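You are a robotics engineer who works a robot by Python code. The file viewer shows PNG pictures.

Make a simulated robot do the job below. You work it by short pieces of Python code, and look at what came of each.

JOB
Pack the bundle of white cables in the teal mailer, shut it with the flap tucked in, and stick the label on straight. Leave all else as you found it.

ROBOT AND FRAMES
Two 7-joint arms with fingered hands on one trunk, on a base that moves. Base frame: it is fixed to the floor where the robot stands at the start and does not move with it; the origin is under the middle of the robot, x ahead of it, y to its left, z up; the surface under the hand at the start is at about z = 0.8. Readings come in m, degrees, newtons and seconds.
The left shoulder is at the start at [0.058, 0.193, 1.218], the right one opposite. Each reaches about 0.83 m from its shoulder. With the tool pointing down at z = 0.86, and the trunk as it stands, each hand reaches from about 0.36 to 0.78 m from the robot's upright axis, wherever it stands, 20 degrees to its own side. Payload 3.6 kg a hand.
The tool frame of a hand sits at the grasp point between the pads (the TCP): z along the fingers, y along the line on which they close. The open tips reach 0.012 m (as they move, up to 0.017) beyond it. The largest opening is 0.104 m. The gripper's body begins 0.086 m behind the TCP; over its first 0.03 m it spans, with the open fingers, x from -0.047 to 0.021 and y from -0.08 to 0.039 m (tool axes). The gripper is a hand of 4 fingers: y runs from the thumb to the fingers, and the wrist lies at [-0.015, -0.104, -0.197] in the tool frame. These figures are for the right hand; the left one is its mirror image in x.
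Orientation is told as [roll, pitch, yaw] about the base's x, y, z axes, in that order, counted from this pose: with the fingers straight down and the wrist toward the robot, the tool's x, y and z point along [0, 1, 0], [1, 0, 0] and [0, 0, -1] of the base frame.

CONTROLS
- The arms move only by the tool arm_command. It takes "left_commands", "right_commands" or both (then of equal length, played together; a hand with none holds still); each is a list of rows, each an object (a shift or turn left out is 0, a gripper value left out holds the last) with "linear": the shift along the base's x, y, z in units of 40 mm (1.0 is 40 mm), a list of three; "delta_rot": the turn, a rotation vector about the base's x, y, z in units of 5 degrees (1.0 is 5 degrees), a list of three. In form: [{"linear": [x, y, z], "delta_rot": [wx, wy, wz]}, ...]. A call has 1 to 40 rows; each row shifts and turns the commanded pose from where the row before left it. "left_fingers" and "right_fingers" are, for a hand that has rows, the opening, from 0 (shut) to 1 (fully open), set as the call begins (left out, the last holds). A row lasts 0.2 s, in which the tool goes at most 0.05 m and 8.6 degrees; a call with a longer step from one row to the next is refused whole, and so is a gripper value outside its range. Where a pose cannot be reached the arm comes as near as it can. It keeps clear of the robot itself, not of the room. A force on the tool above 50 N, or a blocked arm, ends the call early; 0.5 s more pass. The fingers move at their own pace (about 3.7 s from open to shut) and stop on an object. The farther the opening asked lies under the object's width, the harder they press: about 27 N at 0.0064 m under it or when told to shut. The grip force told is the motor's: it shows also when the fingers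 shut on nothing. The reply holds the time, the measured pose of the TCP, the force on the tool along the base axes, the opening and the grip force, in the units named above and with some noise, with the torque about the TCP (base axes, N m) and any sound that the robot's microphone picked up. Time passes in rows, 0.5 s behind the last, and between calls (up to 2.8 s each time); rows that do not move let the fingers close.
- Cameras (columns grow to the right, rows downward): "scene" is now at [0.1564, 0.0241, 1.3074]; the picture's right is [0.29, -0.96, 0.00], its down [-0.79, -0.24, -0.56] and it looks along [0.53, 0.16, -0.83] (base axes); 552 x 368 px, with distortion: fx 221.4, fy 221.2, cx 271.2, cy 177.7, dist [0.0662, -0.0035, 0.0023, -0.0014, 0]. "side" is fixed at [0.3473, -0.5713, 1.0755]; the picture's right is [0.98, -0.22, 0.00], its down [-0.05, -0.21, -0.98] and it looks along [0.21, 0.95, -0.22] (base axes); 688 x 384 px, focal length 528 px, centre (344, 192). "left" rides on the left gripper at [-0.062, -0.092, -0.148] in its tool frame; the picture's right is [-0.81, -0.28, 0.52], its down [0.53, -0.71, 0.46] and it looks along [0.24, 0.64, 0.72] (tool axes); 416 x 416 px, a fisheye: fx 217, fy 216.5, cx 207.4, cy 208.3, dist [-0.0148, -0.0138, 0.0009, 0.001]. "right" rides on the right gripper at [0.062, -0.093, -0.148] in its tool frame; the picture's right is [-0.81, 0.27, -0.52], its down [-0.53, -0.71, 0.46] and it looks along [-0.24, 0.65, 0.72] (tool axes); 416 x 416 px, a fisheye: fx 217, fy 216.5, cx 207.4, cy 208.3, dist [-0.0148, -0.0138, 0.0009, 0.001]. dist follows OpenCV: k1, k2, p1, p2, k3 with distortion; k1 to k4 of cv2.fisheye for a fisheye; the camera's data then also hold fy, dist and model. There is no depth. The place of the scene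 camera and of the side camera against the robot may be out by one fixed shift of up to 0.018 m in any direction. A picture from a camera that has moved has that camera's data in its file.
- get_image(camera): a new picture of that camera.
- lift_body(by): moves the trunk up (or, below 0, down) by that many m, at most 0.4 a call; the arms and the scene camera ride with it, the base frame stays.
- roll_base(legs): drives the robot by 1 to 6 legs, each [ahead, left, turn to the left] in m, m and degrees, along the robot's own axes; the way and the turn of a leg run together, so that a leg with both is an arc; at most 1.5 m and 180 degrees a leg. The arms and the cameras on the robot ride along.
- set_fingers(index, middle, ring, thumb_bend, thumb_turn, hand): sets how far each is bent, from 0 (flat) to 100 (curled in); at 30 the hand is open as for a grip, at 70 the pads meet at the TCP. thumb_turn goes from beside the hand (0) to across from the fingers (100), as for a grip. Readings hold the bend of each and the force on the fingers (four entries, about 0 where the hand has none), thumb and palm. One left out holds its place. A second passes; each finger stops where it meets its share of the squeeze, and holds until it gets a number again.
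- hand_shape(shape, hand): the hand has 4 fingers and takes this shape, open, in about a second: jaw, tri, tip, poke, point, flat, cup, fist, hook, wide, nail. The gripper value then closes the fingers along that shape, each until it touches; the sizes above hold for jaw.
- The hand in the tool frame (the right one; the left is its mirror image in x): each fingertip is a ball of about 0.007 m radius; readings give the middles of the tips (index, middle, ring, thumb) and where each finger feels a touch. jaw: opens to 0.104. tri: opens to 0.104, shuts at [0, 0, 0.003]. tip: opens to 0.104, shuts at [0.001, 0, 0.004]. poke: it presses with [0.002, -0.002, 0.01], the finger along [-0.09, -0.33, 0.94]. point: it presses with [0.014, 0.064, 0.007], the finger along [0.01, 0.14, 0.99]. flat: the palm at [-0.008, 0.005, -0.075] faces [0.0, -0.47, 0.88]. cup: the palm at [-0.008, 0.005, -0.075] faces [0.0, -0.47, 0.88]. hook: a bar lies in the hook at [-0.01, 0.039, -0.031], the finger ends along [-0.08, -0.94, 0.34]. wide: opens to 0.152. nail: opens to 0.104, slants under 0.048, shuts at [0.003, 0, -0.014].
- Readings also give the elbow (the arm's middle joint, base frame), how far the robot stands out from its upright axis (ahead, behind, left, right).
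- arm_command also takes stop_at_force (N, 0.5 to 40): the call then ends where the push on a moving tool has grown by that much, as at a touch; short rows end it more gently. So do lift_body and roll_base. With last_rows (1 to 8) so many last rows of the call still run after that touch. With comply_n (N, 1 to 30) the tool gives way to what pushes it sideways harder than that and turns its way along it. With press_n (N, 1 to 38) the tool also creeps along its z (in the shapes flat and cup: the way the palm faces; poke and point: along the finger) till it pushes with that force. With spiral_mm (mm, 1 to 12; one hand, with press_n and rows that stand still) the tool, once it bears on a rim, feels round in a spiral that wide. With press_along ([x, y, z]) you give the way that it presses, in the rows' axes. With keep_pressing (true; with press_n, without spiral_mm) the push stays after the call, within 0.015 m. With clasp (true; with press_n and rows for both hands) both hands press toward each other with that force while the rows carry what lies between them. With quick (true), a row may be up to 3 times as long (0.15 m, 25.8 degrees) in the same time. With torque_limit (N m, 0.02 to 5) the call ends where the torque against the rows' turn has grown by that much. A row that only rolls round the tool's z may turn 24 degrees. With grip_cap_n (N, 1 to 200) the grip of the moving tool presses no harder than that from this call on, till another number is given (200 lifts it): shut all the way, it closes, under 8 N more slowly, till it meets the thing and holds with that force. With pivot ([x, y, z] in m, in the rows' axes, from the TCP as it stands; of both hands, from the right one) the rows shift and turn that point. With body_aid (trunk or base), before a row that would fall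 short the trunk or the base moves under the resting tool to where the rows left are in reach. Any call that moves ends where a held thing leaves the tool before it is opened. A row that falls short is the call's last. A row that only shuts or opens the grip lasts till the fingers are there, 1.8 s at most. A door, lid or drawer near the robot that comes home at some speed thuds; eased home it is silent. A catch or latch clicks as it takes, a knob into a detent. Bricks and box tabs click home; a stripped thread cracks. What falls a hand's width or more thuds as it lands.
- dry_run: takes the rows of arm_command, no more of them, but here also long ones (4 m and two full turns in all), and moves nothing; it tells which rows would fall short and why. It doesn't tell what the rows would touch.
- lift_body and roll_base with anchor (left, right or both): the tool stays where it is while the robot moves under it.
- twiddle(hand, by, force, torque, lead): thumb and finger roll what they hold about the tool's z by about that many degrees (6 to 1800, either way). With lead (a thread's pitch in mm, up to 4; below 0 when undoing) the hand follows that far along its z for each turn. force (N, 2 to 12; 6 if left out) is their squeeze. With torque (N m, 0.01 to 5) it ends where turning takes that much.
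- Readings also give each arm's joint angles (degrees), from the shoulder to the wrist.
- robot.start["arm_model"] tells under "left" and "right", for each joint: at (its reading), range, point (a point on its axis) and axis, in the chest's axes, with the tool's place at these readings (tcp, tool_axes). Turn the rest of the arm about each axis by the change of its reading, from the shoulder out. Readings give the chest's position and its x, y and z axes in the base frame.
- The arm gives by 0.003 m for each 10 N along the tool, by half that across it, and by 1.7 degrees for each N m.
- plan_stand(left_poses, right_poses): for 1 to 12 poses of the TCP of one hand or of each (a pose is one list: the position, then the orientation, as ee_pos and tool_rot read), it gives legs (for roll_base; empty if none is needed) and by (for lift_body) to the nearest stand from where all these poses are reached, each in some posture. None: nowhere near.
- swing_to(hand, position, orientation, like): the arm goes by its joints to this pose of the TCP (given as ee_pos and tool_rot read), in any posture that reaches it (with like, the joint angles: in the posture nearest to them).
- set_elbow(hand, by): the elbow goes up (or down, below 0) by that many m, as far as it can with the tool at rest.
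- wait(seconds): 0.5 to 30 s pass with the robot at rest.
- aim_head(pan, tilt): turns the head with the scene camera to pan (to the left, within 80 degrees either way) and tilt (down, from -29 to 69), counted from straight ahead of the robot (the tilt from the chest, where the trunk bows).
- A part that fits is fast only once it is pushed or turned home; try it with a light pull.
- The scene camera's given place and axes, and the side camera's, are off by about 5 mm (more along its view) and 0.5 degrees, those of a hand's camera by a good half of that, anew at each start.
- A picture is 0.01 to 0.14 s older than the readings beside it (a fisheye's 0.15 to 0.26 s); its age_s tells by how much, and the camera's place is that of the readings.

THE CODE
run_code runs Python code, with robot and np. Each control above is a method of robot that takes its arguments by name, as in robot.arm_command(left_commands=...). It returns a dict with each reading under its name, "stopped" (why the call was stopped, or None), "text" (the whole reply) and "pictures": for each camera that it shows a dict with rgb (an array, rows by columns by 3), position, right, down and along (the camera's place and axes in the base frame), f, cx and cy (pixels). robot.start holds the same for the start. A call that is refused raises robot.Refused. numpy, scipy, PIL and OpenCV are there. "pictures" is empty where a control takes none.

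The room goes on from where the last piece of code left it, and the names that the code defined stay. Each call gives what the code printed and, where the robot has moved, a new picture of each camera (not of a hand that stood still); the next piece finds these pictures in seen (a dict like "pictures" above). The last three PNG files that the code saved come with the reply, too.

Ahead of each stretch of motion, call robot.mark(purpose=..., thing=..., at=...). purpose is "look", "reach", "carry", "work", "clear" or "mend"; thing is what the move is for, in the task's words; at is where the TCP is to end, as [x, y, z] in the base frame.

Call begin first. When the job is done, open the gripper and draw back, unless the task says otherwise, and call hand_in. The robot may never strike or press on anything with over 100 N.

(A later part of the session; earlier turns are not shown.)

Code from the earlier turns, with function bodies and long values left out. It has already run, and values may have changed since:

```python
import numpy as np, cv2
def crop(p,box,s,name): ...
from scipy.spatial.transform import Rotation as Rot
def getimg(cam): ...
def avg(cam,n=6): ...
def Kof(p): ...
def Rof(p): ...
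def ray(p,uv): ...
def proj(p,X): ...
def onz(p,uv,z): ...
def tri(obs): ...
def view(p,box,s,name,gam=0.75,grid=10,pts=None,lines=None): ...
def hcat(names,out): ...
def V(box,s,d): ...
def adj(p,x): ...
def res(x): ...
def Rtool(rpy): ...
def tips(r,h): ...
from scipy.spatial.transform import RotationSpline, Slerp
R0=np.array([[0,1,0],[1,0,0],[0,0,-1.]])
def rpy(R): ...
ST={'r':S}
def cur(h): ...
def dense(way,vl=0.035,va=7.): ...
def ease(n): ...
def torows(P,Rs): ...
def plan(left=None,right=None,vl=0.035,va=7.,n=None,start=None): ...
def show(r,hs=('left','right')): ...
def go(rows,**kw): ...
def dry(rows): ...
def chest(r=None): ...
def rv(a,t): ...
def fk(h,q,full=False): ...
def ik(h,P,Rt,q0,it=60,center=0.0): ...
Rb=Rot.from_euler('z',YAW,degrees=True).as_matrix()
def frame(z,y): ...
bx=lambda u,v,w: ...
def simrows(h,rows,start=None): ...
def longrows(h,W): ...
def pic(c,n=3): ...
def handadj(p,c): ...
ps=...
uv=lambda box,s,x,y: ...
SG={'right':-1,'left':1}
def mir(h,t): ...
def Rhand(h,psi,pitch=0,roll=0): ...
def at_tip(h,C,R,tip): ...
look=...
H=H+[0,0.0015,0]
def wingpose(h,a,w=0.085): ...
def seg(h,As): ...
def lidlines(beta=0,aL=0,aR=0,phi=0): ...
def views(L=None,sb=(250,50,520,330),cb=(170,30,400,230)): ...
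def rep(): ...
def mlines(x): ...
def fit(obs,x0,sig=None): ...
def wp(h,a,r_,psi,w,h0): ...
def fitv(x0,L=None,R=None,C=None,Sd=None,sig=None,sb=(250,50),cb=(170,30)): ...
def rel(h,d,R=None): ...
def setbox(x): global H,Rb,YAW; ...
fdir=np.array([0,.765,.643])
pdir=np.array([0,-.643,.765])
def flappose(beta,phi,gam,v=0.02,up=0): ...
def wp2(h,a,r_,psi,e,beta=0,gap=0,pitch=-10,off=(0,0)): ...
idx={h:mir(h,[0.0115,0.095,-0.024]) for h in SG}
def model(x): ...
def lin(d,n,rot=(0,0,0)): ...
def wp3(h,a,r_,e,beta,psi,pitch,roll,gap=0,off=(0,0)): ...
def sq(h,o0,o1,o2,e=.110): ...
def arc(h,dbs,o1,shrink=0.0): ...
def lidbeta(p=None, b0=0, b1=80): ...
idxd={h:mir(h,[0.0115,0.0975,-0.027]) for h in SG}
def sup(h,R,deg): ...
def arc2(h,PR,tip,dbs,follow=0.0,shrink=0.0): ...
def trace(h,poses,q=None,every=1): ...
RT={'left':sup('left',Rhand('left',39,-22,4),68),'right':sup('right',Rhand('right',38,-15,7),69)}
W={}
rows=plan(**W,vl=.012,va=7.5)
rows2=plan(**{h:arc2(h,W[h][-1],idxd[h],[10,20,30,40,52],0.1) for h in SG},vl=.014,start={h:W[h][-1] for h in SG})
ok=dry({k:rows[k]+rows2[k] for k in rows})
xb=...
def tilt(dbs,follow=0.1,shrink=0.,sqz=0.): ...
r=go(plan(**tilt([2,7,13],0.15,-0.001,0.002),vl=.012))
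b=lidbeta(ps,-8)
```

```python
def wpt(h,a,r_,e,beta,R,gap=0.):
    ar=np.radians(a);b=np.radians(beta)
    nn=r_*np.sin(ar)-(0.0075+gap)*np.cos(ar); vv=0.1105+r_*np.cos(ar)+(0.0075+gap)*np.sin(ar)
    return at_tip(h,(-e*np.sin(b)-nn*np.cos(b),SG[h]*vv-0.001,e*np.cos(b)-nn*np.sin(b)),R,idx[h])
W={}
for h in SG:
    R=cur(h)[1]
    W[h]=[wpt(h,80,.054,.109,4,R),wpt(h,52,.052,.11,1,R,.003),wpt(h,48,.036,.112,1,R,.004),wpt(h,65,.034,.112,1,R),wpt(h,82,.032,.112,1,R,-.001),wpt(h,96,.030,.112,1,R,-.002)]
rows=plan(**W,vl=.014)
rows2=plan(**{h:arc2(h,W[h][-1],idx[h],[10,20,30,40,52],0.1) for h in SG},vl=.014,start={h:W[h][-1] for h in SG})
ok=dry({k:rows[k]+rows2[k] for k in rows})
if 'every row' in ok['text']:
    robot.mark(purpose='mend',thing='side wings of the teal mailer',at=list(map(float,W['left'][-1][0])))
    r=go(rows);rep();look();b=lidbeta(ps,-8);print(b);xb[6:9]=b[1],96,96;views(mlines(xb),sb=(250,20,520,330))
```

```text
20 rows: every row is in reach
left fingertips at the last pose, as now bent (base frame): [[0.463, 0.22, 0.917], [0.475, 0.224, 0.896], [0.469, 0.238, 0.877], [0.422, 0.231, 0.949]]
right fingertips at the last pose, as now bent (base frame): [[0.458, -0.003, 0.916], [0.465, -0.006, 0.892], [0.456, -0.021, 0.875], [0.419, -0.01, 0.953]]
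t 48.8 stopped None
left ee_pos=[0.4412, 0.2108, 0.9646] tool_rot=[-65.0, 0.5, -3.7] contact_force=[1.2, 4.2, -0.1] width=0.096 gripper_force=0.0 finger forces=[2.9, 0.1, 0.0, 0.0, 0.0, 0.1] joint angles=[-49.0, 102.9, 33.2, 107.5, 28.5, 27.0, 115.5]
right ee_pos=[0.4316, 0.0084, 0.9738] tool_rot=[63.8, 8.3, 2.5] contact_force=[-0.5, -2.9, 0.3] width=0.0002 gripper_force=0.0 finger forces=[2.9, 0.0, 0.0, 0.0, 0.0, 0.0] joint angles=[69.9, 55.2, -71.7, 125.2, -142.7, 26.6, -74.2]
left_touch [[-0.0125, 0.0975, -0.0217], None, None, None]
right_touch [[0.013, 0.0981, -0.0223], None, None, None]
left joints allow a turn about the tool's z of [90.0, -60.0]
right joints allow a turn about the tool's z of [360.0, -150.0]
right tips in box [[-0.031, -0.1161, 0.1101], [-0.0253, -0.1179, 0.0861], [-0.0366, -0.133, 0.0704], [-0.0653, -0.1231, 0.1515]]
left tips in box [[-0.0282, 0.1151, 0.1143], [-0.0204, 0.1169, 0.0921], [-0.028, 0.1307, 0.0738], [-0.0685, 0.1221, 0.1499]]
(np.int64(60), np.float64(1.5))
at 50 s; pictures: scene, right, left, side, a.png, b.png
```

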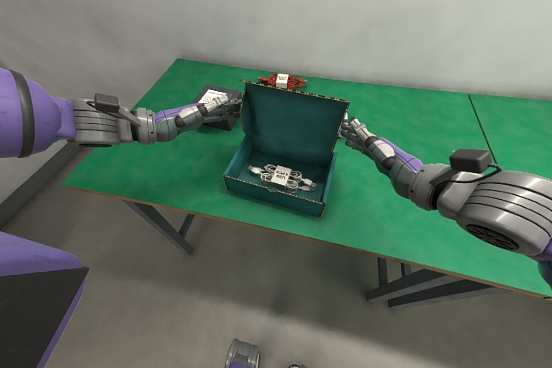

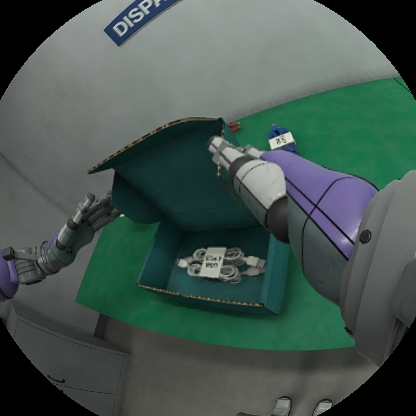

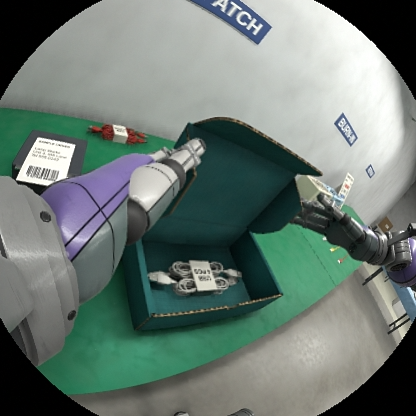

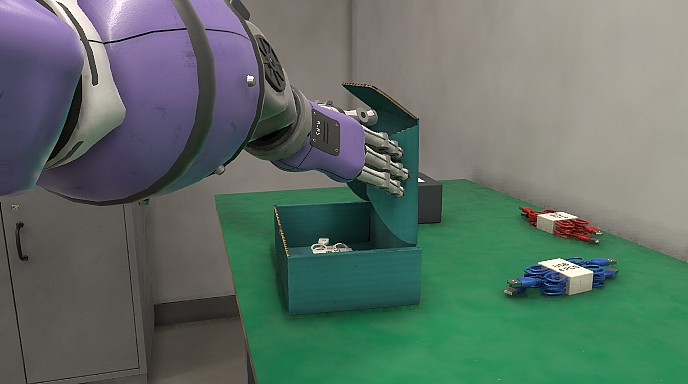

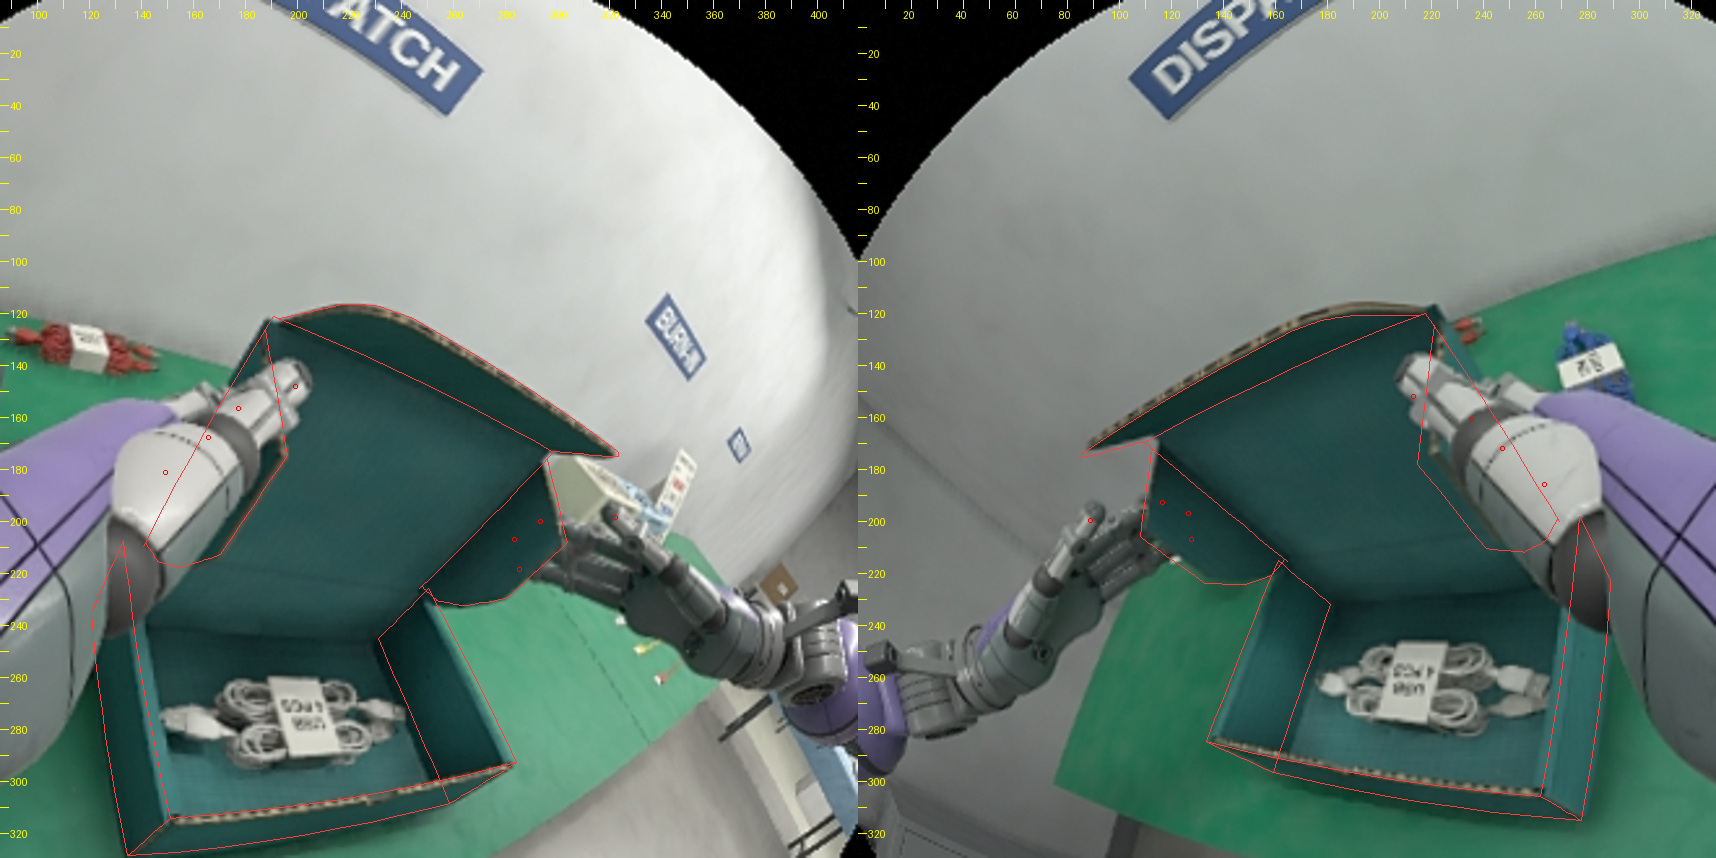

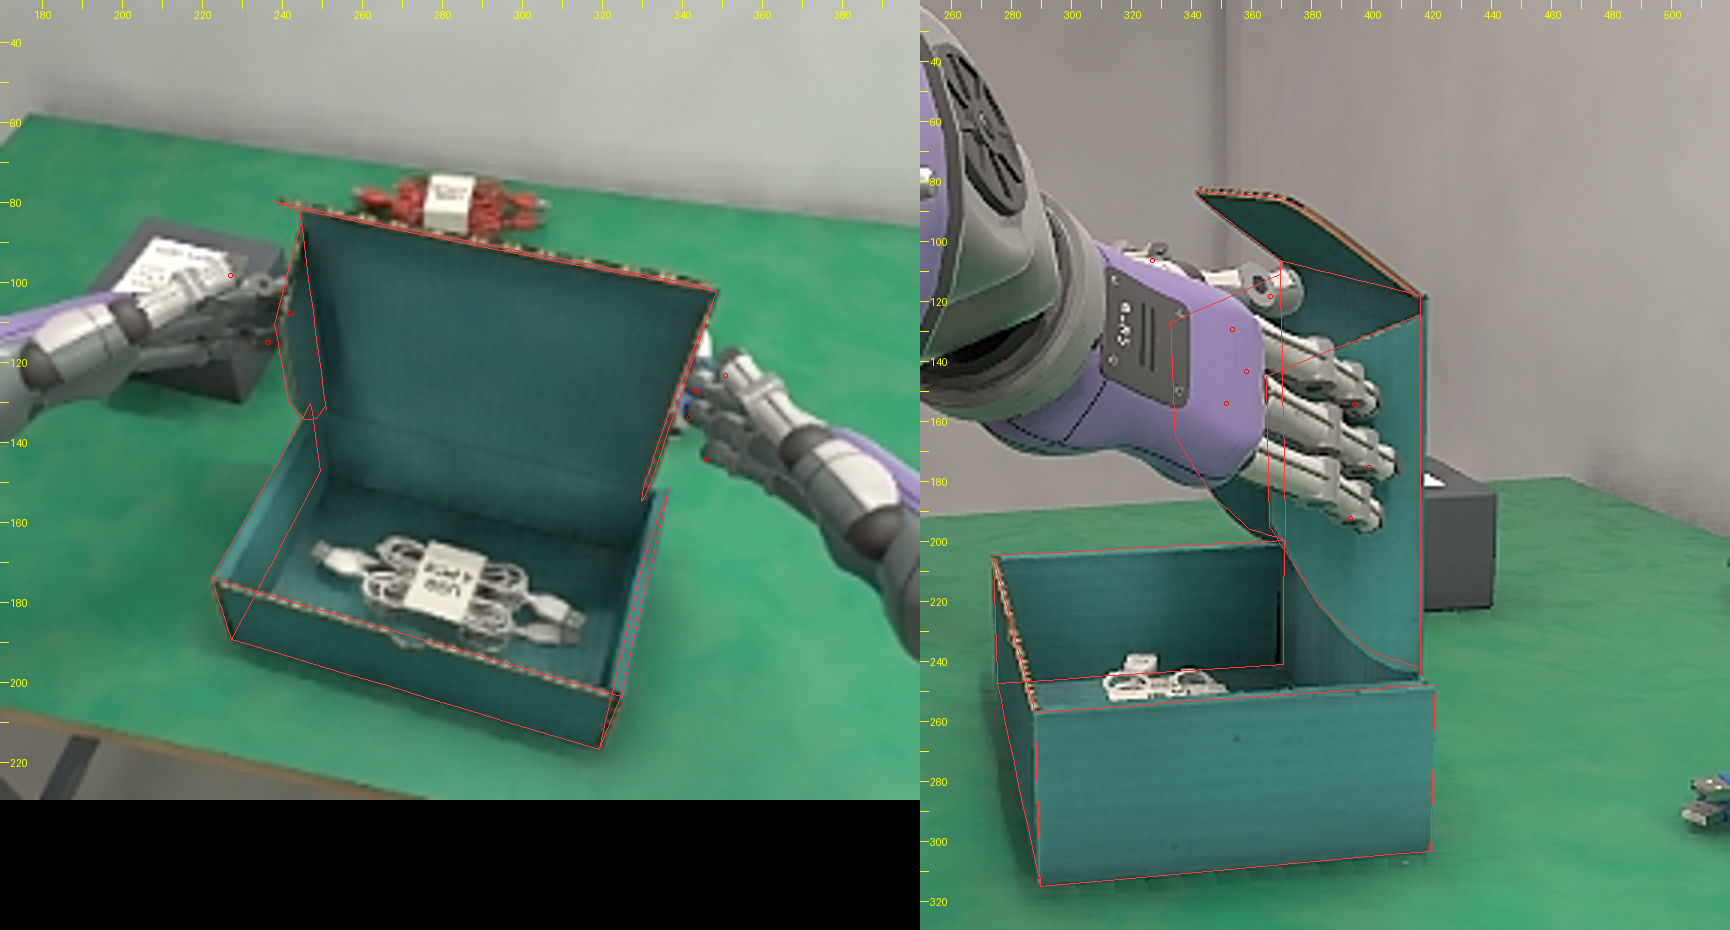

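```python
robot.mark(purpose='work',thing='lid of the teal mailer',at=list(map(float,tilt([54])['left'][0][0])))
r=go(plan(**tilt([2,9,16,23,30],0.15,-0.001,0.0007),vl=.014));rep();look();b=lidbeta(ps,-8);print(b);xb[6]=b[1];views(mlines(xb),sb=(250,20,520,330))
```

```text
t 51.4 stopped None
left ee_pos=[0.3891, 0.2095, 0.9284] tool_rot=[-64.8, -4.0, -4.1] contact_force=[0.1, 0.9, 0.6] width=0.096 gripper_force=0.1 finger forces=[0.0, 1.0, 0.1, 0.0, 0.0, 0.0] joint angles=[-53.3, 99.5, 27.1, 111.2, 41.5, 31.7, 90.8]
right ee_pos=[0.3832, 0.0105, 0.9369] tool_rot=[63.2, 3.5, 2.8] contact_force=[-0.7, -0.8, 1.0] width=0.0002 gripper_force=0.1 finger forces=[0.1, 1.4, 0.0, 0.0, 0.0, 0.1] joint angles=[47.1, 54.0, -59.6, 130.0, -158.2, 26.5, -77.4]
left_touch [None, [0.0078, 0.1082, -0.0151], None, None]
right_touch [None, [-0.0074, 0.1119, -0.0171], None, None]
left joints allow a turn about the tool's z of [70.0, -70.0]
right joints allow a turn about the tool's z of [360.0, -130.0]
right tips in box [[-0.0831, -0.1113, 0.0811], [-0.0749, -0.1157, 0.0578], [-0.0824, -0.1315, 0.0418], [-0.1179, -0.1215, 0.1202]]
left tips in box [[-0.0852, 0.1084, 0.0844], [-0.0721, 0.1155, 0.064], [-0.0786, 0.1274, 0.0455], [-0.125, 0.1191, 0.1181]]
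(np.int64(39), np.float64(6.0))
at 51 s; pictures: scene, right, left, side, a.png, b.png
```

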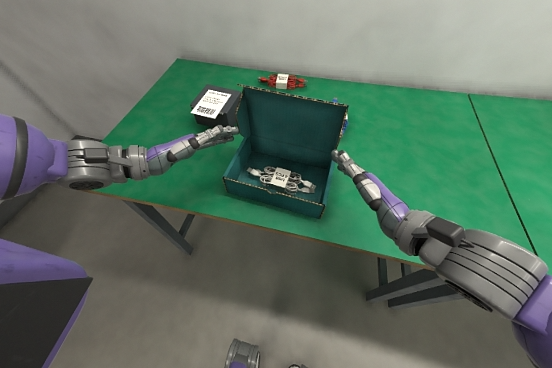

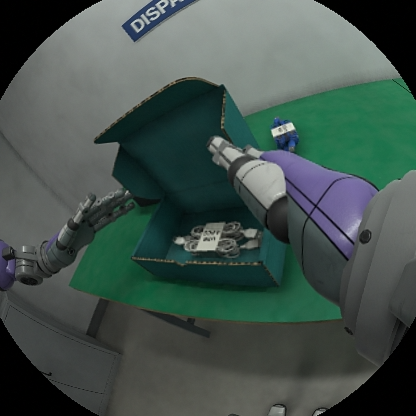

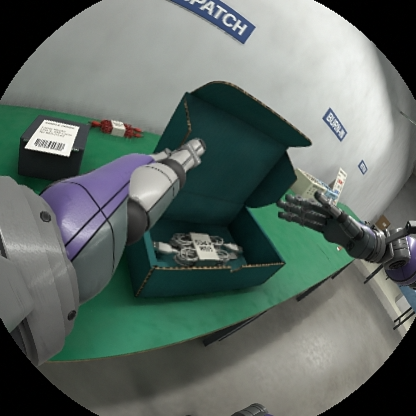

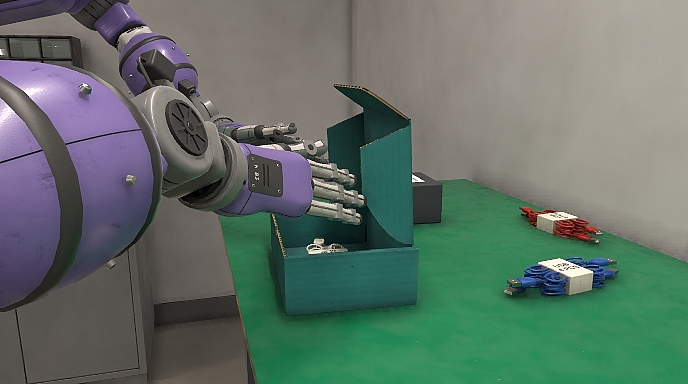

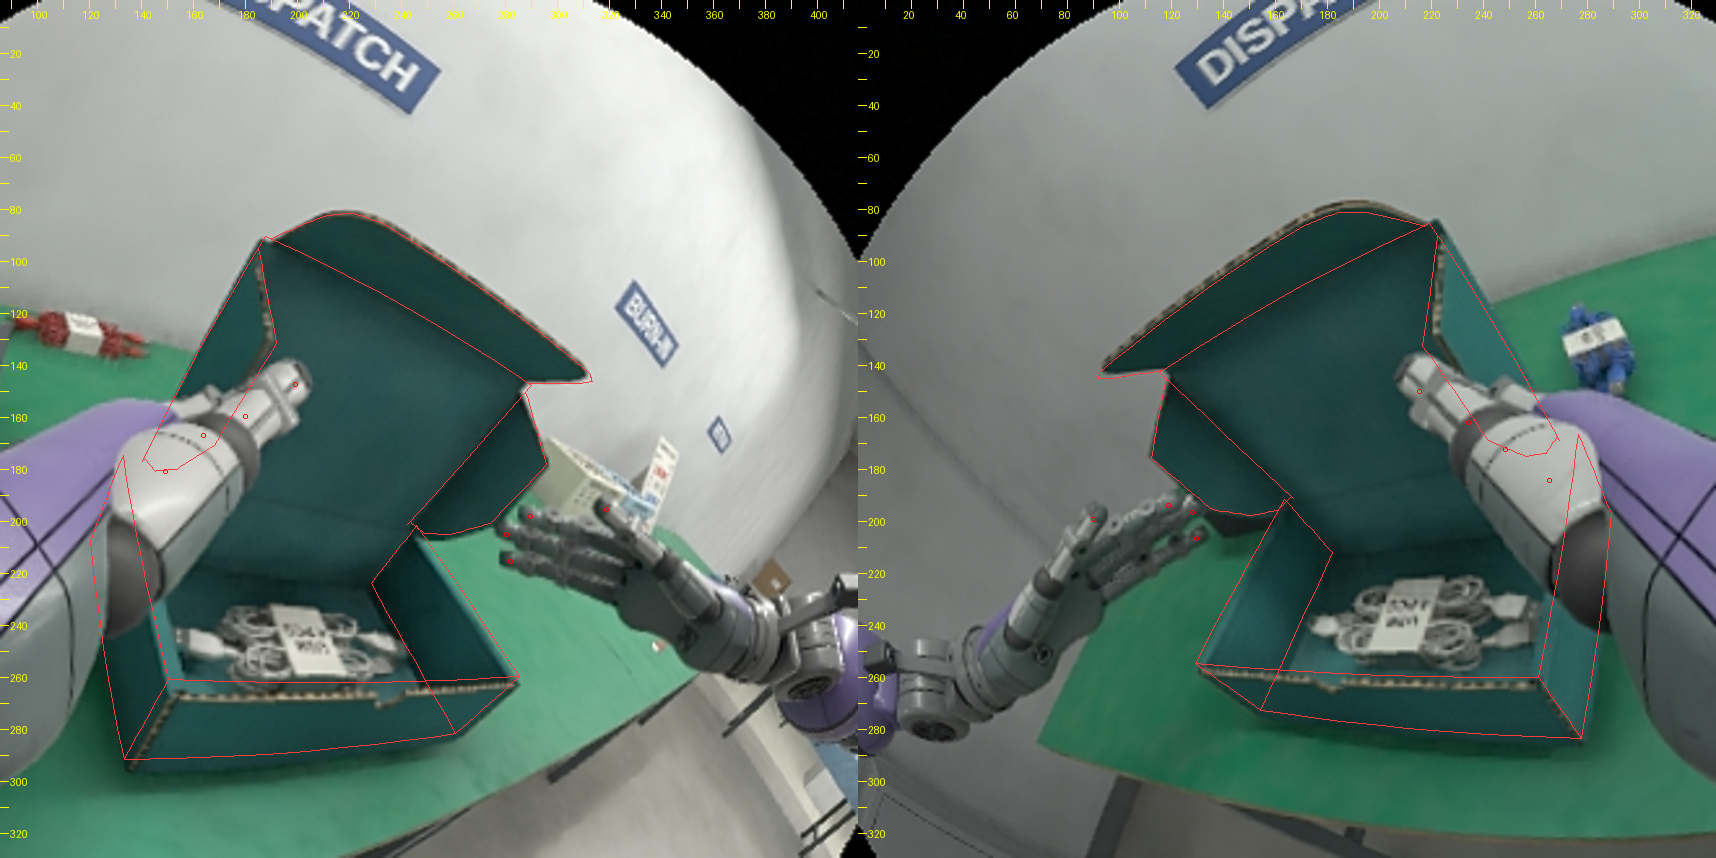

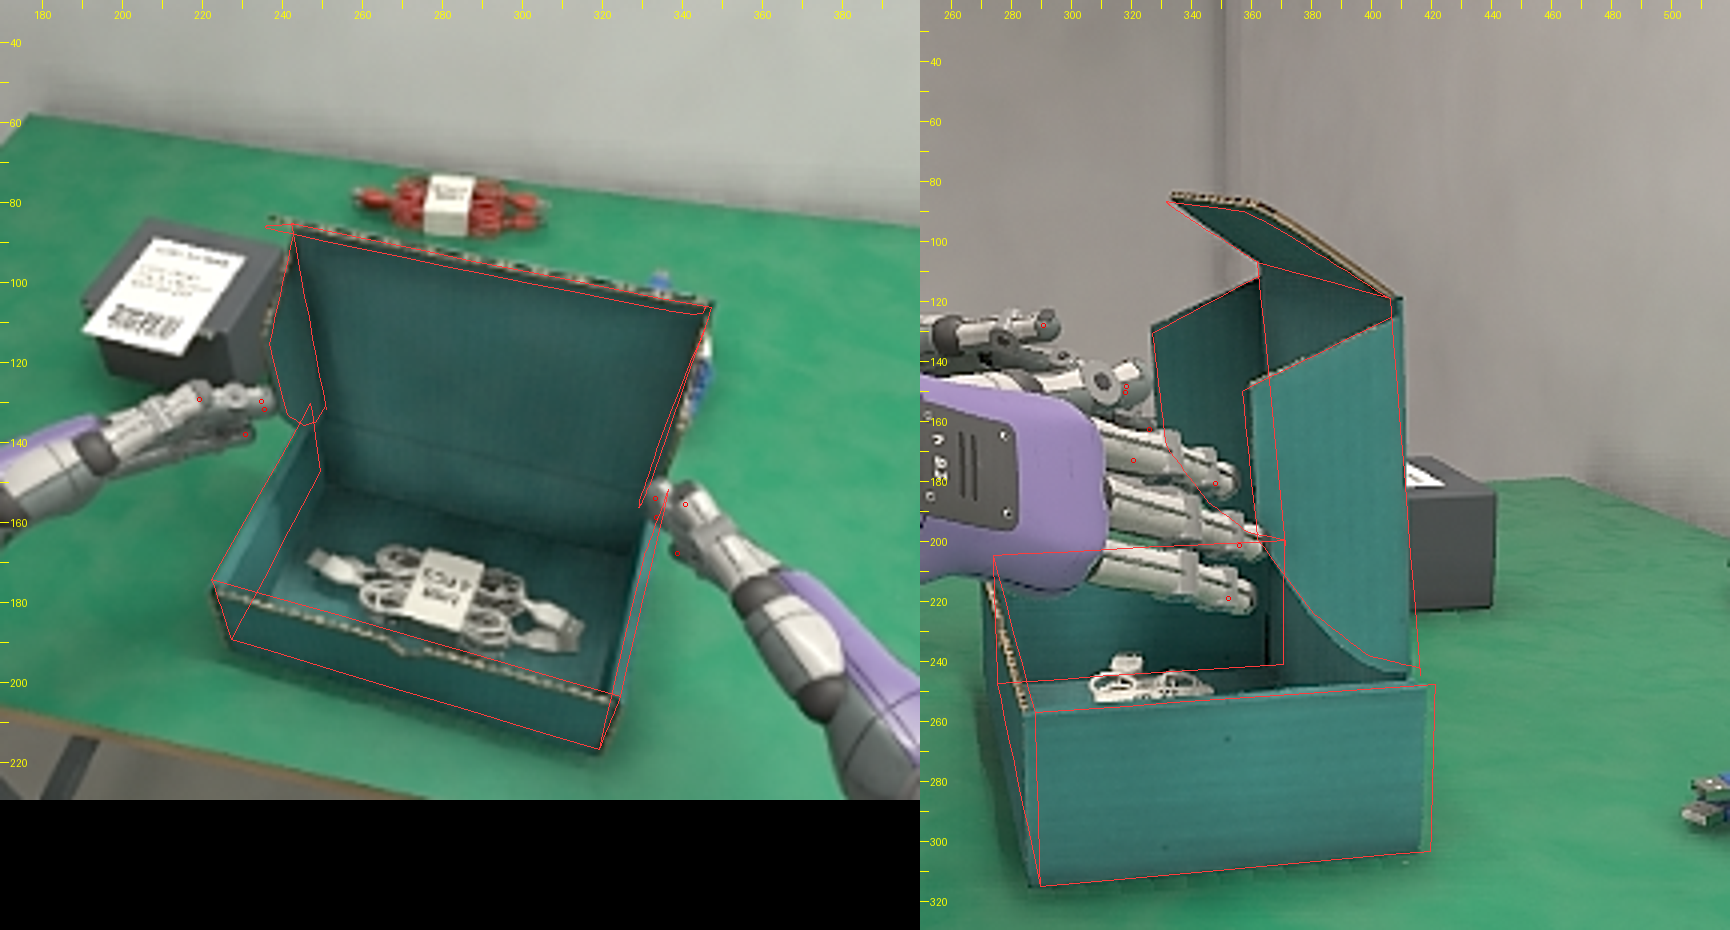

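```python
xb=fitv(np.r_[xb[:6],4,92,90,52],L={'FRT':(520,682),'FLT':(162,694),'FLB':(128,772),'LTL':(259,240)},
R={'FLT':(1199,669),'LTR':(1439,221),'LTL':(1166,371)},
C={'FRB':(600,752),'FRT':(623,703),'FLT':(211,589),'LTR':(717,302)},
Sd={'FRT':(1030,714),'FRB':(1034,884),'BRT':(1428,685),'BRB':(1423,851),'LTR':(1404,298)},sig=[.02,.02,.001,.3,.3,10,40,40,40,40],sb=(250,20))
setbox(xb);rep()
def Rc_(h,yaw=25,roll=63,pit=22): return Rb@Rot.from_euler('y',-pit,degrees=True).as_matrix()@Rot.from_euler('ZX',[-SG[h]*yaw,-SG[h]*roll],degrees=True).as_matrix()@R0
TH=np.array([0,-0.024,0.003]); CG={'i':[0.006,0.031,0.0035],'m':[-0.0105,0.038,0.004],'r':[-0.028,0.053,0]}
def thp(h,beta,e,r_,v,R): 
    b=np.radians(beta);return at_tip(h,(-e*np.sin(b)-r_*np.cos(b),SG[h]*v,e*np.cos(b)-r_*np.sin(b)),R,TH)
def inlid(Pw,beta):
    t=(Pw-H)@Rb;b=np.radians(beta);return np.array([-t[0]*np.sin(b)+t[2]*np.cos(b),t[1],-t[0]*np.cos(b)-t[2]*np.sin(b)]).round(4)
for beta,e,r_ in((3,.115,.034),(25,.103,.038),(55,.10,.033)):
    P,R=thp('right',beta,e,r_,.115,Rc_('right'));print(beta,{k:inlid(P+R@np.array(t),beta) for k,t in CG.items()})
W1={h:[rel(h,(0.003,SG[h]*0.03,0.005)),at_tip(h,(-0.055,SG[h]*0.175,0.125),Slerp([0,1],Rot.from_matrix([cur(h)[1],Rc_(h)]))(0.6).as_matrix(),idx[h])] for h in SG}
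W2={h:[thp(h,2,.115,.075,.192,Rc_(h)),thp(h,2,.115,.032,.165,Rc_(h)),thp(h,2,.115,.032,.115,Rc_(h))]+[thp(h,b,.105,.036,.115,Rc_(h)) for b in(15,30,45,55)] for h in SG}
rows=plan(**W1,vl=.022);rows2=plan(**W2,vl=.02,start={h:W1[h][-1] for h in SG})
ok=dry({k:rows[k]+rows2[k] for k in rows})
for h in SG: print((W1[h][-1][0]-H)@Rb);trace(h,simrows(h,{k:rows[k]+rows2[k] for k in rows}),every=4)
```

```text
fit [ 0.5624  0.1087  0.8692 -0.4936 -0.2129 -1.0118  2.6148 92.     90.
 52.    ] rms 1.0886206922130301
right tips in box [[-0.0802, -0.1108, 0.0811], [-0.072, -0.1153, 0.0578], [-0.0796, -0.1311, 0.0418], [-0.1151, -0.1209, 0.1202]]
left tips in box [[-0.0809, 0.1088, 0.0844], [-0.0677, 0.1159, 0.064], [-0.0742, 0.1278, 0.0455], [-0.1207, 0.1198, 0.1181]]
3 {'i': array([ 0.1356, -0.0889, -0.0102]), 'm': array([ 0.1246, -0.0923, -0.0239]), 'r': array([ 0.1175, -0.0964, -0.0458])}
25 {'i': array([ 0.1056, -0.0889, -0.0107]), 'm': array([ 0.0902, -0.0923, -0.0192]), 'r': array([ 0.0755, -0.0964, -0.0369])}
55 {'i': array([ 0.0779, -0.0889, -0.0105]), 'm': array([ 0.0603, -0.0923, -0.0102]), 'r': array([ 0.0387, -0.0964, -0.0181])}
24 rows: every row is in reach
left fingertips at the last pose, as now bent (base frame): [[0.556, 0.189, 0.965], [0.577, 0.191, 0.95], [0.581, 0.206, 0.933], [0.514, 0.213, 0.987]]
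right fingertips at the last pose, as now bent (base frame): [[0.553, 0.029, 0.966], [0.571, 0.027, 0.948], [0.577, 0.009, 0.933], [0.509, 0.005, 0.988]]
[-0.1444 -0.187   0.085 ]
   [  47.   55.  -60.  130. -158.   25.  -77.] 0.0 [ 0.15 -0.44  1.04]
   [  72.   69.  -84.  123. -141.    1.  -94.] 0.0 [ 0.17 -0.47  1.13]
   [ 102.   66. -112.  114. -147.  -13.  -86.] 0.0 [ 0.2  -0.47  1.18]
   [ 113.   54. -119.   97. -154.  -27.  -78.] 0.0 [ 0.26 -0.43  1.2 ]
   [ 110.   43. -115.   90. -150.  -22.  -78.] 0.0 [ 0.3  -0.38  1.19]
   [  98.   47. -107.   98. -149.  -15.  -89.] 0.0 [ 0.28 -0.4   1.15]
   [  89.   47. -103.   97. -149.  -16.  -95.] 0.0 [ 0.27 -0.4   1.12]
[-0.1423  0.1859  0.0803]
   [-51.  99.  26. 110.  39.  33.  94.] 0.0 [0.12 0.5  1.21]
   [-47. 102.  23.  94.  26.  51. 103.] 0.0 [0.14 0.49 1.22]
   [-49. 110.  26.  82.  26.  61. 103.] 0.0 [0.18 0.48 1.23]
   [-57. 124.  32.  62.  30.  72. 104.] 0.0 [0.25 0.44 1.23]
   [-57. 130.  35.  66.  34.  63. 104.] 0.0 [0.27 0.42 1.23]
   [-60. 124.  35.  77.  34.  58.  95.] 0.0 [0.25 0.44 1.22]
   [-66. 124.  36.  76.  36.  59.  89.] 0.0 [0.25 0.44 1.2 ]
at 51 s; pictures: scene, side
```

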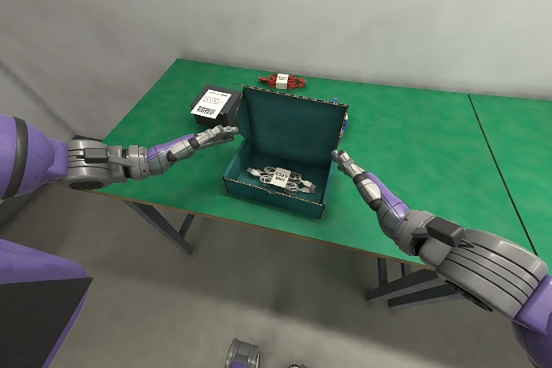

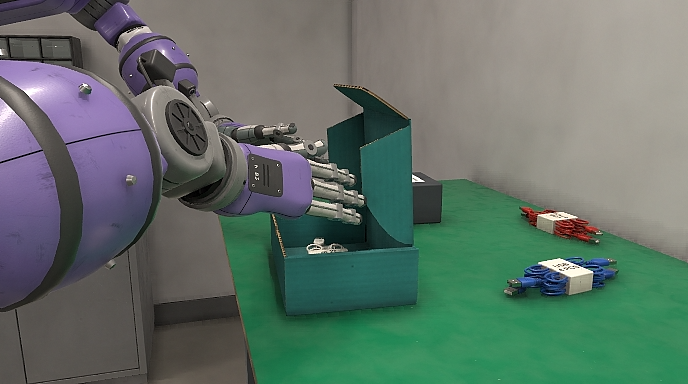

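```python
def ik_el(h,P,Rt,q0,zel,it=80,clip=False):
    q=np.array(q0,float)
    for k in range(it):
        p,R,pts,axs=fk(h,q,True)
        e=np.r_[P-p,0.3*Rot.from_matrix(Rt@R.T).as_rotvec(),zel-pts[3][2]]
        Je=np.r_[np.cross(axs[:3],pts[3]-pts[:3])[:,2],0,0,0,0]
        J=np.r_[np.cross(axs,p-pts).T,0.3*axs.T,[Je]]
        dq=J.T@np.linalg.solve(J@J.T+1e-6*np.eye(7),e);dq*=min(1,0.3/max(np.abs(dq).max(),1e-9));q=q+np.degrees(dq)
        if np.linalg.norm(e)<1e-5:break
    return (q+180)%360-180,np.linalg.norm(e)
def flip(q): q=np.array(q)*[1,1,1,1,1,-1,1]+[0,0,0,0,180,0,180];return (q+180)%360-180
def family(h,P,R,zs=(0.97,1.0,1.05,1.1,1.15,1.19),pr_=True):
    out={};q=np.array([30,40,0,100,50,-50,0.])
    for z in zs:
        q1,e=ik_el(h,P,R,q,z)
        if e<1e-4:
            q=q1 if q1[5]<0 else flip(q1);out[z]=q
            if pr_:print('   ',z,q.round(0),flip(q)[4:].round(0))
    return out
for h in SG:
    for nm,PR in(('now',cur(h)),('W1',W1[h][-1]),('pre',W2[h][0]),('grip',W2[h][2]),('end',W2[h][-1])):
        print(h,nm);family(h,*PR)
```

```text
right now
    0.97 [ 26.  40. -33. 130.  42. -38.  69.] [-138.   38. -111.]
    1.0 [ 34.  48. -44. 130.  35. -32.  83.] [-145.   32.  -97.]
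    1.05 [ 53.  56. -67. 130.  15. -25. 112.] [-165.   25.  -68.]
    1.1 [ 76.  58. -93. 130. -10. -25. 145.] [170.  25. -35.]
    1.15 [  98.   54. -119.  130.  -30.  -29.  173.] [150.  29.  -7.]
    1.19 [ 112.   48. -136.  130.  -40.  -36. -169.] [140.  36.  11.]
right W1
    0.97 [ 23.  39. -10. 118.  88. -48.  12.] [ -92.   48. -168.]
    1.0 [ 26.  47. -18. 118.  93. -38.  12.] [ -87.   38. -168.]
    1.05 [ 35.  59. -34. 118. 104. -25.   8.] [ -76.   25. -172.]
    1.1 [ 54.  67. -59. 118. 126. -13.  -8.] [-54.  13. 172.]
    1.15 [  85.   69.  -96.  118. -161.   -9.  -76.] [ 19.   9. 104.]
    1.19 [ 110.   66. -125.  118. -118.  -16. -114.] [62. 16. 66.]
right pre
    0.97 [ 44.  29. -11.  99.  93. -62.  -4.] [-87.  62. 176.]
    1.0 [ 48.  39. -23.  99. 102. -52.  -6.] [-78.  52. 174.]
    1.05 [ 57.  50. -42.  99. 118. -39. -13.] [-62.  39. 167.]
    1.1 [ 73.  57. -64.  99. 140. -29. -26.] [-40.  29. 154.]
    1.15 [ 93.  59. -91.  99. 170. -24. -50.] [-10.  24. 130.]
    1.19 [ 109.   57. -114.   99. -162.  -25.  -73.] [ 18.  25. 107.]
right grip
    0.97 [ 53.  17. -17.  90.  83. -61.  -2.] [-97.  61. 178.]
    1.0 [ 58.  28. -32.  90.  94. -48.  -2.] [-86.  48. 178.]
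    1.05 [ 70.  38. -53.  90. 112. -34.  -7.] [-68.  34. 173.]
    1.1 [ 83.  44. -75.  90. 137. -24. -21.] [-43.  24. 159.]
    1.15 [ 98.  44. -97.  90. 176. -19. -51.] [ -4.  19. 129.]
    1.19 [ 110.   42. -115.   90. -149.  -21.  -79.] [ 31.  21. 101.]
right end
    0.97 [ 43.  33. -34.  97.  97. -39. -11.] [-83.  39. 169.]
    1.0 [ 51.  39. -47.  97. 108. -30. -15.] [-72.  30. 165.]
    1.05 [ 66.  46. -70.  97. 137. -18. -33.] [-43.  18. 147.]
    1.1 [  84.   48.  -95.   97. -168.  -14.  -80.] [ 12.  14. 100.]
    1.15 [ 101.   44. -119.   97. -123.  -22. -116.] [57. 22. 64.]
    1.19 [ 112.   37. -137.   97. -104.  -33. -126.] [76. 33. 54.]
left now
    0.97 [  5.  35.  17. 111. 102. -60.   2.] [ -78.   60. -178.]
    1.0 [  2.  43.  12. 111. 110. -51.  -1.] [-70.  51. 179.]
    1.05 [ -1.  56.   5. 111. 125. -38. -10.] [-55.  38. 170.]
    1.1 [ -1.  69.  -5. 111. 148. -29. -28.] [-32.  29. 152.]
    1.15 [  12.   81.  -27.  111. -179.  -25.  -56.] [  1.  25. 124.]
    1.19 [ 101.   85. -124.  111. -150.  -29.  -80.] [ 30.  29. 100.]
left W1
    0.97 [ 27.  35.  24.  86. 105. -89. -17.] [-75.  89. 163.]
    1.0 [ 23.  45.  15.  86. 117. -78. -21.] [-63.  78. 159.]
    1.05 [ 20.  58.   2.  86. 134. -67. -29.] [-46.  67. 151.]
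    1.1 [ 23.  69. -14.  86. 152. -59. -41.] [-28.  59. 139.]
    1.15 [ 45.  79. -49.  86. 172. -55. -54.] [ -8.  55. 126.]
    1.19 [ 103.   81. -118.   86. -170.  -55.  -67.] [ 10.  55. 113.]
left pre
    1.05 [ 54.  49. -11.  65. 122. -83. -32.] [-58.  83. 148.]
    1.1 [ 63.  60. -40.  65. 145. -73. -41.] [-35.  73. 139.]
    1.15 [ 85.  66. -79.  65. 168. -68. -53.] [-12.  68. 127.]
    1.19 [ 108.   65. -116.   65. -172.  -67.  -64.] [  8.  67. 116.]
left grip
    1.0 [ 59.  22.  15.  68.  86. -95. -22.] [-94.  95. 158.]
    1.05 [ 61.  44. -23.  68. 122. -72. -28.] [-58.  72. 152.]
    1.1 [ 73.  54. -52.  68. 146. -62. -38.] [-34.  62. 142.]
    1.15 [ 92.  58. -86.  68. 170. -57. -51.] [-10.  57. 129.]
    1.19 [ 109.   57. -116.   68. -169.  -57.  -63.] [ 11.  57. 117.]
left end
    0.97 [ 39.  32.   5.  76. 104. -82. -31.] [-76.  82. 149.]
    1.0 [ 39.  42. -10.  76. 118. -71. -35.] [-62.  71. 145.]
    1.05 [ 47.  55. -34.  76. 140. -60. -45.] [-40.  60. 135.]
    1.1 [ 65.  63. -66.  76. 163. -54. -58.] [-17.  54. 122.]
    1.15 [  92.   63. -107.   76. -171.  -53.  -75.] [  9.  53. 105.]
    1.19 [ 112.   57. -140.   76. -148.  -58.  -89.] [32. 58. 91.]
at 51 s; pictures: none, as the robot has not moved
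```

```python
RG={'right':Rc_('right',27,46,20),'left':Rc_('left',25,58,20)}
for h in SG:
  for beta,e,r_ in((3,.115,.034),(25,.103,.038),(55,.10,.033)):
    P,R=thp(h,beta,e,r_,.115,RG[h]);print(h,beta,{k:inlid(P+R@mir(h,t),beta) for k,t in CG.items()},inlid(P+R@mir(h,[.008,.056,-.03]),beta))
W1={h:[rel(h,(0.003,SG[h]*0.03,0.005)),at_tip(h,(-0.055,SG[h]*0.175,0.125),Slerp([0,1],Rot.from_matrix([cur(h)[1],RG[h]]))(0.7 if h=='right' else 0.1).as_matrix(),idx[h])] for h in SG}
W2={h:[thp(h,2,.115,.075,.195,RG[h]),thp(h,2,.115,.032,.165,RG[h]),thp(h,2,.115,.032,.115,RG[h])]+[thp(h,b,.105,.036,.115,RG[h]) for b in(15,30,45,55)] for h in SG}
rows=plan(**W1,vl=.022);rows2=plan(**W2,vl=.02,start={h:W1[h][-1] for h in SG})
trace('right',simrows('right',{k:rows[k]+rows2[k] for k in rows}),every=4)
qa=trace('left',simrows('left',rows),every=10)
def simswing(h,qa,qb,n=9,pts=((0,0,0),)):
    for t in np.linspace(0,1,n):
        P,R,pp_,_=fk(h,np.array(qa)*(1-t)+np.array(qb)*t,True);print('   ',round(t,2),[((P+R@np.array(p)-H)@Rb).round(3) for p in pts],rpy(R).round(0),'wrist',pp_[5].round(2))
F=family('left',*W2['left'][0],zs=(1.0,1.03,1.06))
for z,q in F.items(): print(z);simswing('left',qa,q,pts=((0,0,0),(-.07,-.1,-.16)))
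print('later')
Fb=family('left',*at_tip('left',(-0.12,0.03,0.16),Rhand('left',0,-25),[0,0,0]),zs=(.95,1.0))
simswing('left',[-60,118,36,82,36,55,89],Fb[.95])
```

```text
right 3 {'i': array([ 0.1325, -0.086 , -0.0097]), 'm': array([ 0.1241, -0.0927, -0.0241]), 'r': array([ 0.1207, -0.0993, -0.0463])} [ 0.1657 -0.0949 -0.0337]
right 25 {'i': array([ 0.1029, -0.086 , -0.0091]), 'm': array([ 0.0897, -0.0927, -0.0193]), 'r': array([ 0.0782, -0.0993, -0.0385])} [ 0.1246 -0.0949 -0.0437]
right 55 {'i': array([ 0.0763, -0.086 , -0.0077]), 'm': array([ 0.0598, -0.0927, -0.01  ]), 'r': array([ 0.0402, -0.0993, -0.0209])} [ 0.0779 -0.0949 -0.0486]
left 3 {'i': array([ 0.1337,  0.0885, -0.0108]), 'm': array([ 0.123 ,  0.0931, -0.0244]), 'r': array([ 0.1164,  0.0982, -0.0462])} [ 0.1623  0.1027 -0.0378]
left 25 {'i': array([ 0.1036,  0.0885, -0.0106]), 'm': array([ 0.0885,  0.0931, -0.0191]), 'r': array([ 0.0742,  0.0982, -0.0369])} [ 0.12    0.1027 -0.0463]
left 55 {'i': array([ 0.0762,  0.0885, -0.0094]), 'm': array([ 0.0589,  0.0931, -0.0093]), 'r': array([ 0.0376,  0.0982, -0.0175])} [ 0.0725  0.1027 -0.0485]
   [  47.   56.  -59.  130. -157.   25.  -77.] 0.0 [ 0.15 -0.44  1.04]
   [  76.   70.  -85.  126. -137.    8. -103.] 0.0 [ 0.17 -0.48  1.14]
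   [ 114.   66. -121.  120. -125.   -2. -114.] 0.0 [ 0.21 -0.47  1.2 ]
   [ 133.   51. -138.  108. -127.  -12. -106.] 0.0 [ 0.26 -0.42  1.27]
   [ 126.   41. -129.  100. -122.   -8. -106.] 0.0 [ 0.31 -0.38  1.25]
   [ 104.   47. -105.  107. -127.    7. -116.] 0.0 [ 0.29 -0.4   1.17]
   [  87.   49.  -94.  108. -139.   10. -115.] 0.0 [ 0.26 -0.41  1.12]
   [-52.  99.  26. 110.  39.  33.  93.] 0.0 [0.12 0.5  1.21]
   [-35.  95.  19. 100.  17.  41. 118.] 0.0 [0.1  0.5  1.21]
    1.03 [ 51.  43.   2.  69. 108. -87. -26.] [-72.  87. 154.]
    1.06 [ 53.  52. -13.  69. 122. -78. -30.] [-58.  78. 150.]
1.03
    0.0 [array([-0.149,  0.167,  0.095]), array([-0.251,  0.289,  0.218])] [-64.  -6.  -6.] wrist [0.33 0.47 1.03]
    0.12 [array([-0.073,  0.263,  0.111]), array([-0.233,  0.31 ,  0.223])] [-52. -19.  13.] wrist [0.33 0.5  1.05]
    0.25 [array([-0.04 ,  0.363,  0.116]), array([-0.21 ,  0.337,  0.222])] [-44. -25.  29.] wrist [0.33 0.53 1.06]
    0.38 [array([-0.041,  0.434,  0.097]), array([-0.188,  0.363,  0.215])] [-37. -23.  39.] wrist [0.33 0.55 1.06]
    0.5 [array([-0.052,  0.454,  0.062]), array([-0.172,  0.377,  0.204])] [-32. -15.  42.] wrist [0.33 0.56 1.06]
    0.62 [array([-0.057,  0.42 ,  0.031]), array([-0.161,  0.372,  0.197])] [-31.  -4.  36.] wrist [0.35 0.56 1.06]
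    0.75 [array([-0.053,  0.348,  0.028]), array([-0.154,  0.353,  0.202])] [-37.   3.  20.] wrist [0.38 0.55 1.05]
    0.88 [array([-0.05 ,  0.262,  0.061]), array([-0.153,  0.331,  0.22 ])] [-45.  -2.  -3.] wrist [0.42 0.53 1.06]
    1.0 [array([-0.058,  0.187,  0.122]), array([-0.153,  0.319,  0.24 ])] [-49. -18. -27.] wrist [0.46 0.5  1.07]
1.06
    0.0 [array([-0.149,  0.167,  0.095]), array([-0.251,  0.289,  0.218])] [-64.  -6.  -6.] wrist [0.33 0.47 1.03]
    0.12 [array([-0.076,  0.258,  0.105]), array([-0.234,  0.309,  0.22 ])] [-53. -18.  12.] wrist [0.33 0.5  1.05]
    0.25 [array([-0.044,  0.351,  0.104]), array([-0.211,  0.333,  0.216])] [-45. -23.  27.] wrist [0.33 0.53 1.05]
    0.38 [array([-0.042,  0.416,  0.083]), array([-0.189,  0.355,  0.207])] [-37. -21.  36.] wrist [0.33 0.54 1.06]
    0.5 [array([-0.052,  0.433,  0.049]), array([-0.173,  0.367,  0.196])] [-32. -13.  38.] wrist [0.34 0.55 1.05]
    0.62 [array([-0.057,  0.401,  0.022]), array([-0.161,  0.362,  0.19 ])] [-31.  -3.  31.] wrist [0.36 0.55 1.05]
    0.75 [array([-0.054,  0.335,  0.023]), array([-0.154,  0.344,  0.197])] [-36.   3.  16.] wrist [0.38 0.54 1.05]
    0.88 [array([-0.052,  0.256,  0.058]), array([-0.153,  0.327,  0.217])] [-45.  -2.  -5.] wrist [0.42 0.52 1.05]
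    1.0 [array([-0.058,  0.187,  0.122]), array([-0.153,  0.319,  0.24 ])] [-49. -18. -27.] wrist [0.46 0.5  1.07]
later
    0.95 [ 39.  26. -22. 149.   1. -97.  34.] [-179.   97. -146.]
    1.0 [ 47.  40. -33. 149.   6. -96.  50.] [-174.   96. -130.]
    0.0 [array([-0.077,  0.126,  0.079])] [-53. -23. -22.] wrist [0.42 0.44 1.01]
    0.12 [array([-0.076,  0.198,  0.061])] [-36. -22. -16.] wrist [0.38 0.47 1.03]
    0.25 [array([-0.089,  0.251,  0.042])] [-24. -21.  -9.] wrist [0.33 0.48 1.04]
    0.38 [array([-0.104,  0.271,  0.022])] [-14. -21.  -3.] wrist [0.3  0.45 1.03]
    0.5 [array([-0.112,  0.257,  0.009])] [ -8. -21.   2.] wrist [0.29 0.41 1.02]
    0.62 [array([-0.109,  0.213,  0.014])] [ -5. -20.   4.] wrist [0.29 0.34 1.03]
    0.75 [array([-0.102,  0.153,  0.043])] [ -2. -21.   4.] wrist [0.29 0.27 1.06]
    0.88 [array([-0.102,  0.088,  0.095])] [ -1. -23.   3.] wrist [0.29 0.21 1.11]
    1.0 [array([-0.12,  0.03,  0.16])] [  0. -25.  -1.] wrist [0.27 0.16 1.17]
at 51 s; pictures: none, as the robot has not moved
```

```python
RG={h:Rc_(h,25,60,18) for h in SG}
W1={h:[rel(h,(0.002,SG[h]*0.03,0.005)),at_tip(h,(-0.045,SG[h]*0.178,0.125),Slerp([0,1],Rot.from_matrix([cur(h)[1],RG[h]]))(0.6).as_matrix(),idx[h])] for h in SG}
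W2={h:[thp(h,2,.115,.078,.195,RG[h]),thp(h,2,.115,.031,.17,RG[h]),thp(h,2,.115,.031,.115,RG[h])]+[thp(h,b,.105,.036,.115,RG[h]) for b in(15,30,45,55)] for h in SG}
rows=plan(**W1,vl=.022);rows2=plan(**W2,vl=.02,start={h:W1[h][-1] for h in SG})
ok=dry({k:rows[k]+rows2[k] for k in rows})
if 'every row' in ok['text']:
    robot.mark(purpose='mend',thing='lid and side wings of the teal mailer',at=list(map(float,W2['left'][2][0])))
    r=go(rows)
    for h in SG: r=robot.set_fingers(index=52,middle=47,ring=35,thumb_bend=58,thumb_turn=100,hand=h)
    ST['r']=r;print(r['left_fingertips'],r['right_fingertips'],r['left_bend'],r['right_bend']);rep();look();xb[2:5]=.871,0,0;xb[6:9]=2,55,55;views(mlines(xb),sb=(250,20,520,330))
```

```text
24 rows: every row is in reach
left fingertips at the last pose, as now bent (base frame): [[0.559, 0.188, 0.958], [0.58, 0.191, 0.943], [0.583, 0.207, 0.926], [0.518, 0.21, 0.984]]
right fingertips at the last pose, as now bent (base frame): [[0.556, 0.029, 0.959], [0.574, 0.027, 0.941], [0.578, 0.008, 0.926], [0.514, 0.008, 0.985]]
t 53.4 stopped None
left ee_pos=[0.4312, 0.3011, 0.9534] tool_rot=[-57.8, -11.8, -18.0] contact_force=[0.2, 0.2, 0.1] width=0.096 gripper_force=0.1 finger forces=[0.0, 0.1, 0.0, 0.0, 0.0, 0.0] joint angles=[-44.7, 109.4, 18.8, 84.9, 27.2, 58.2, 102.9]
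right ee_pos=[0.4228, -0.0804, 0.9592] tool_rot=[57.9, -8.7, 15.6] contact_force=[0.1, -0.8, -0.5] width=0.0961 gripper_force=0.1 finger forces=[0.1, 0.1, 0.0, 0.1, 0.1, 0.0] joint angles=[107.4, 66.9, -120.4, 117.7, -131.5, -11.6, -98.8]
left joints allow a turn about the tool's z of [40.0, -70.0]
right joints allow a turn about the tool's z of [360.0, -120.0]
[[-0.0068, 0.0525, 0.0049], [0.0113, 0.0515, 0.0092], [0.0282, 0.0578, 0.0002], [-0.0716, 0.0127, -0.0313]] [[0.0068, 0.0419, 0.0038], [-0.012, 0.0526, 0.0087], [-0.0282, 0.0534, 0.0006], [0.0721, 0.0033, -0.0279]] [34.0, 34.0, 31.0, 77.0, 27.0] [43.0, 34.0, 35.0, 69.0, 29.0]
right tips in box [[-0.1001, -0.1717, 0.0973], [-0.0855, -0.1734, 0.0806], [-0.0789, -0.1876, 0.0715], [-0.1494, -0.1783, 0.1627]]
left tips in box [[-0.0883, 0.1679, 0.0959], [-0.0841, 0.1729, 0.0785], [-0.0716, 0.1865, 0.0705], [-0.1411, 0.1797, 0.1605]]
at 56 s; pictures: scene, right, left, side, a.png, b.png
```

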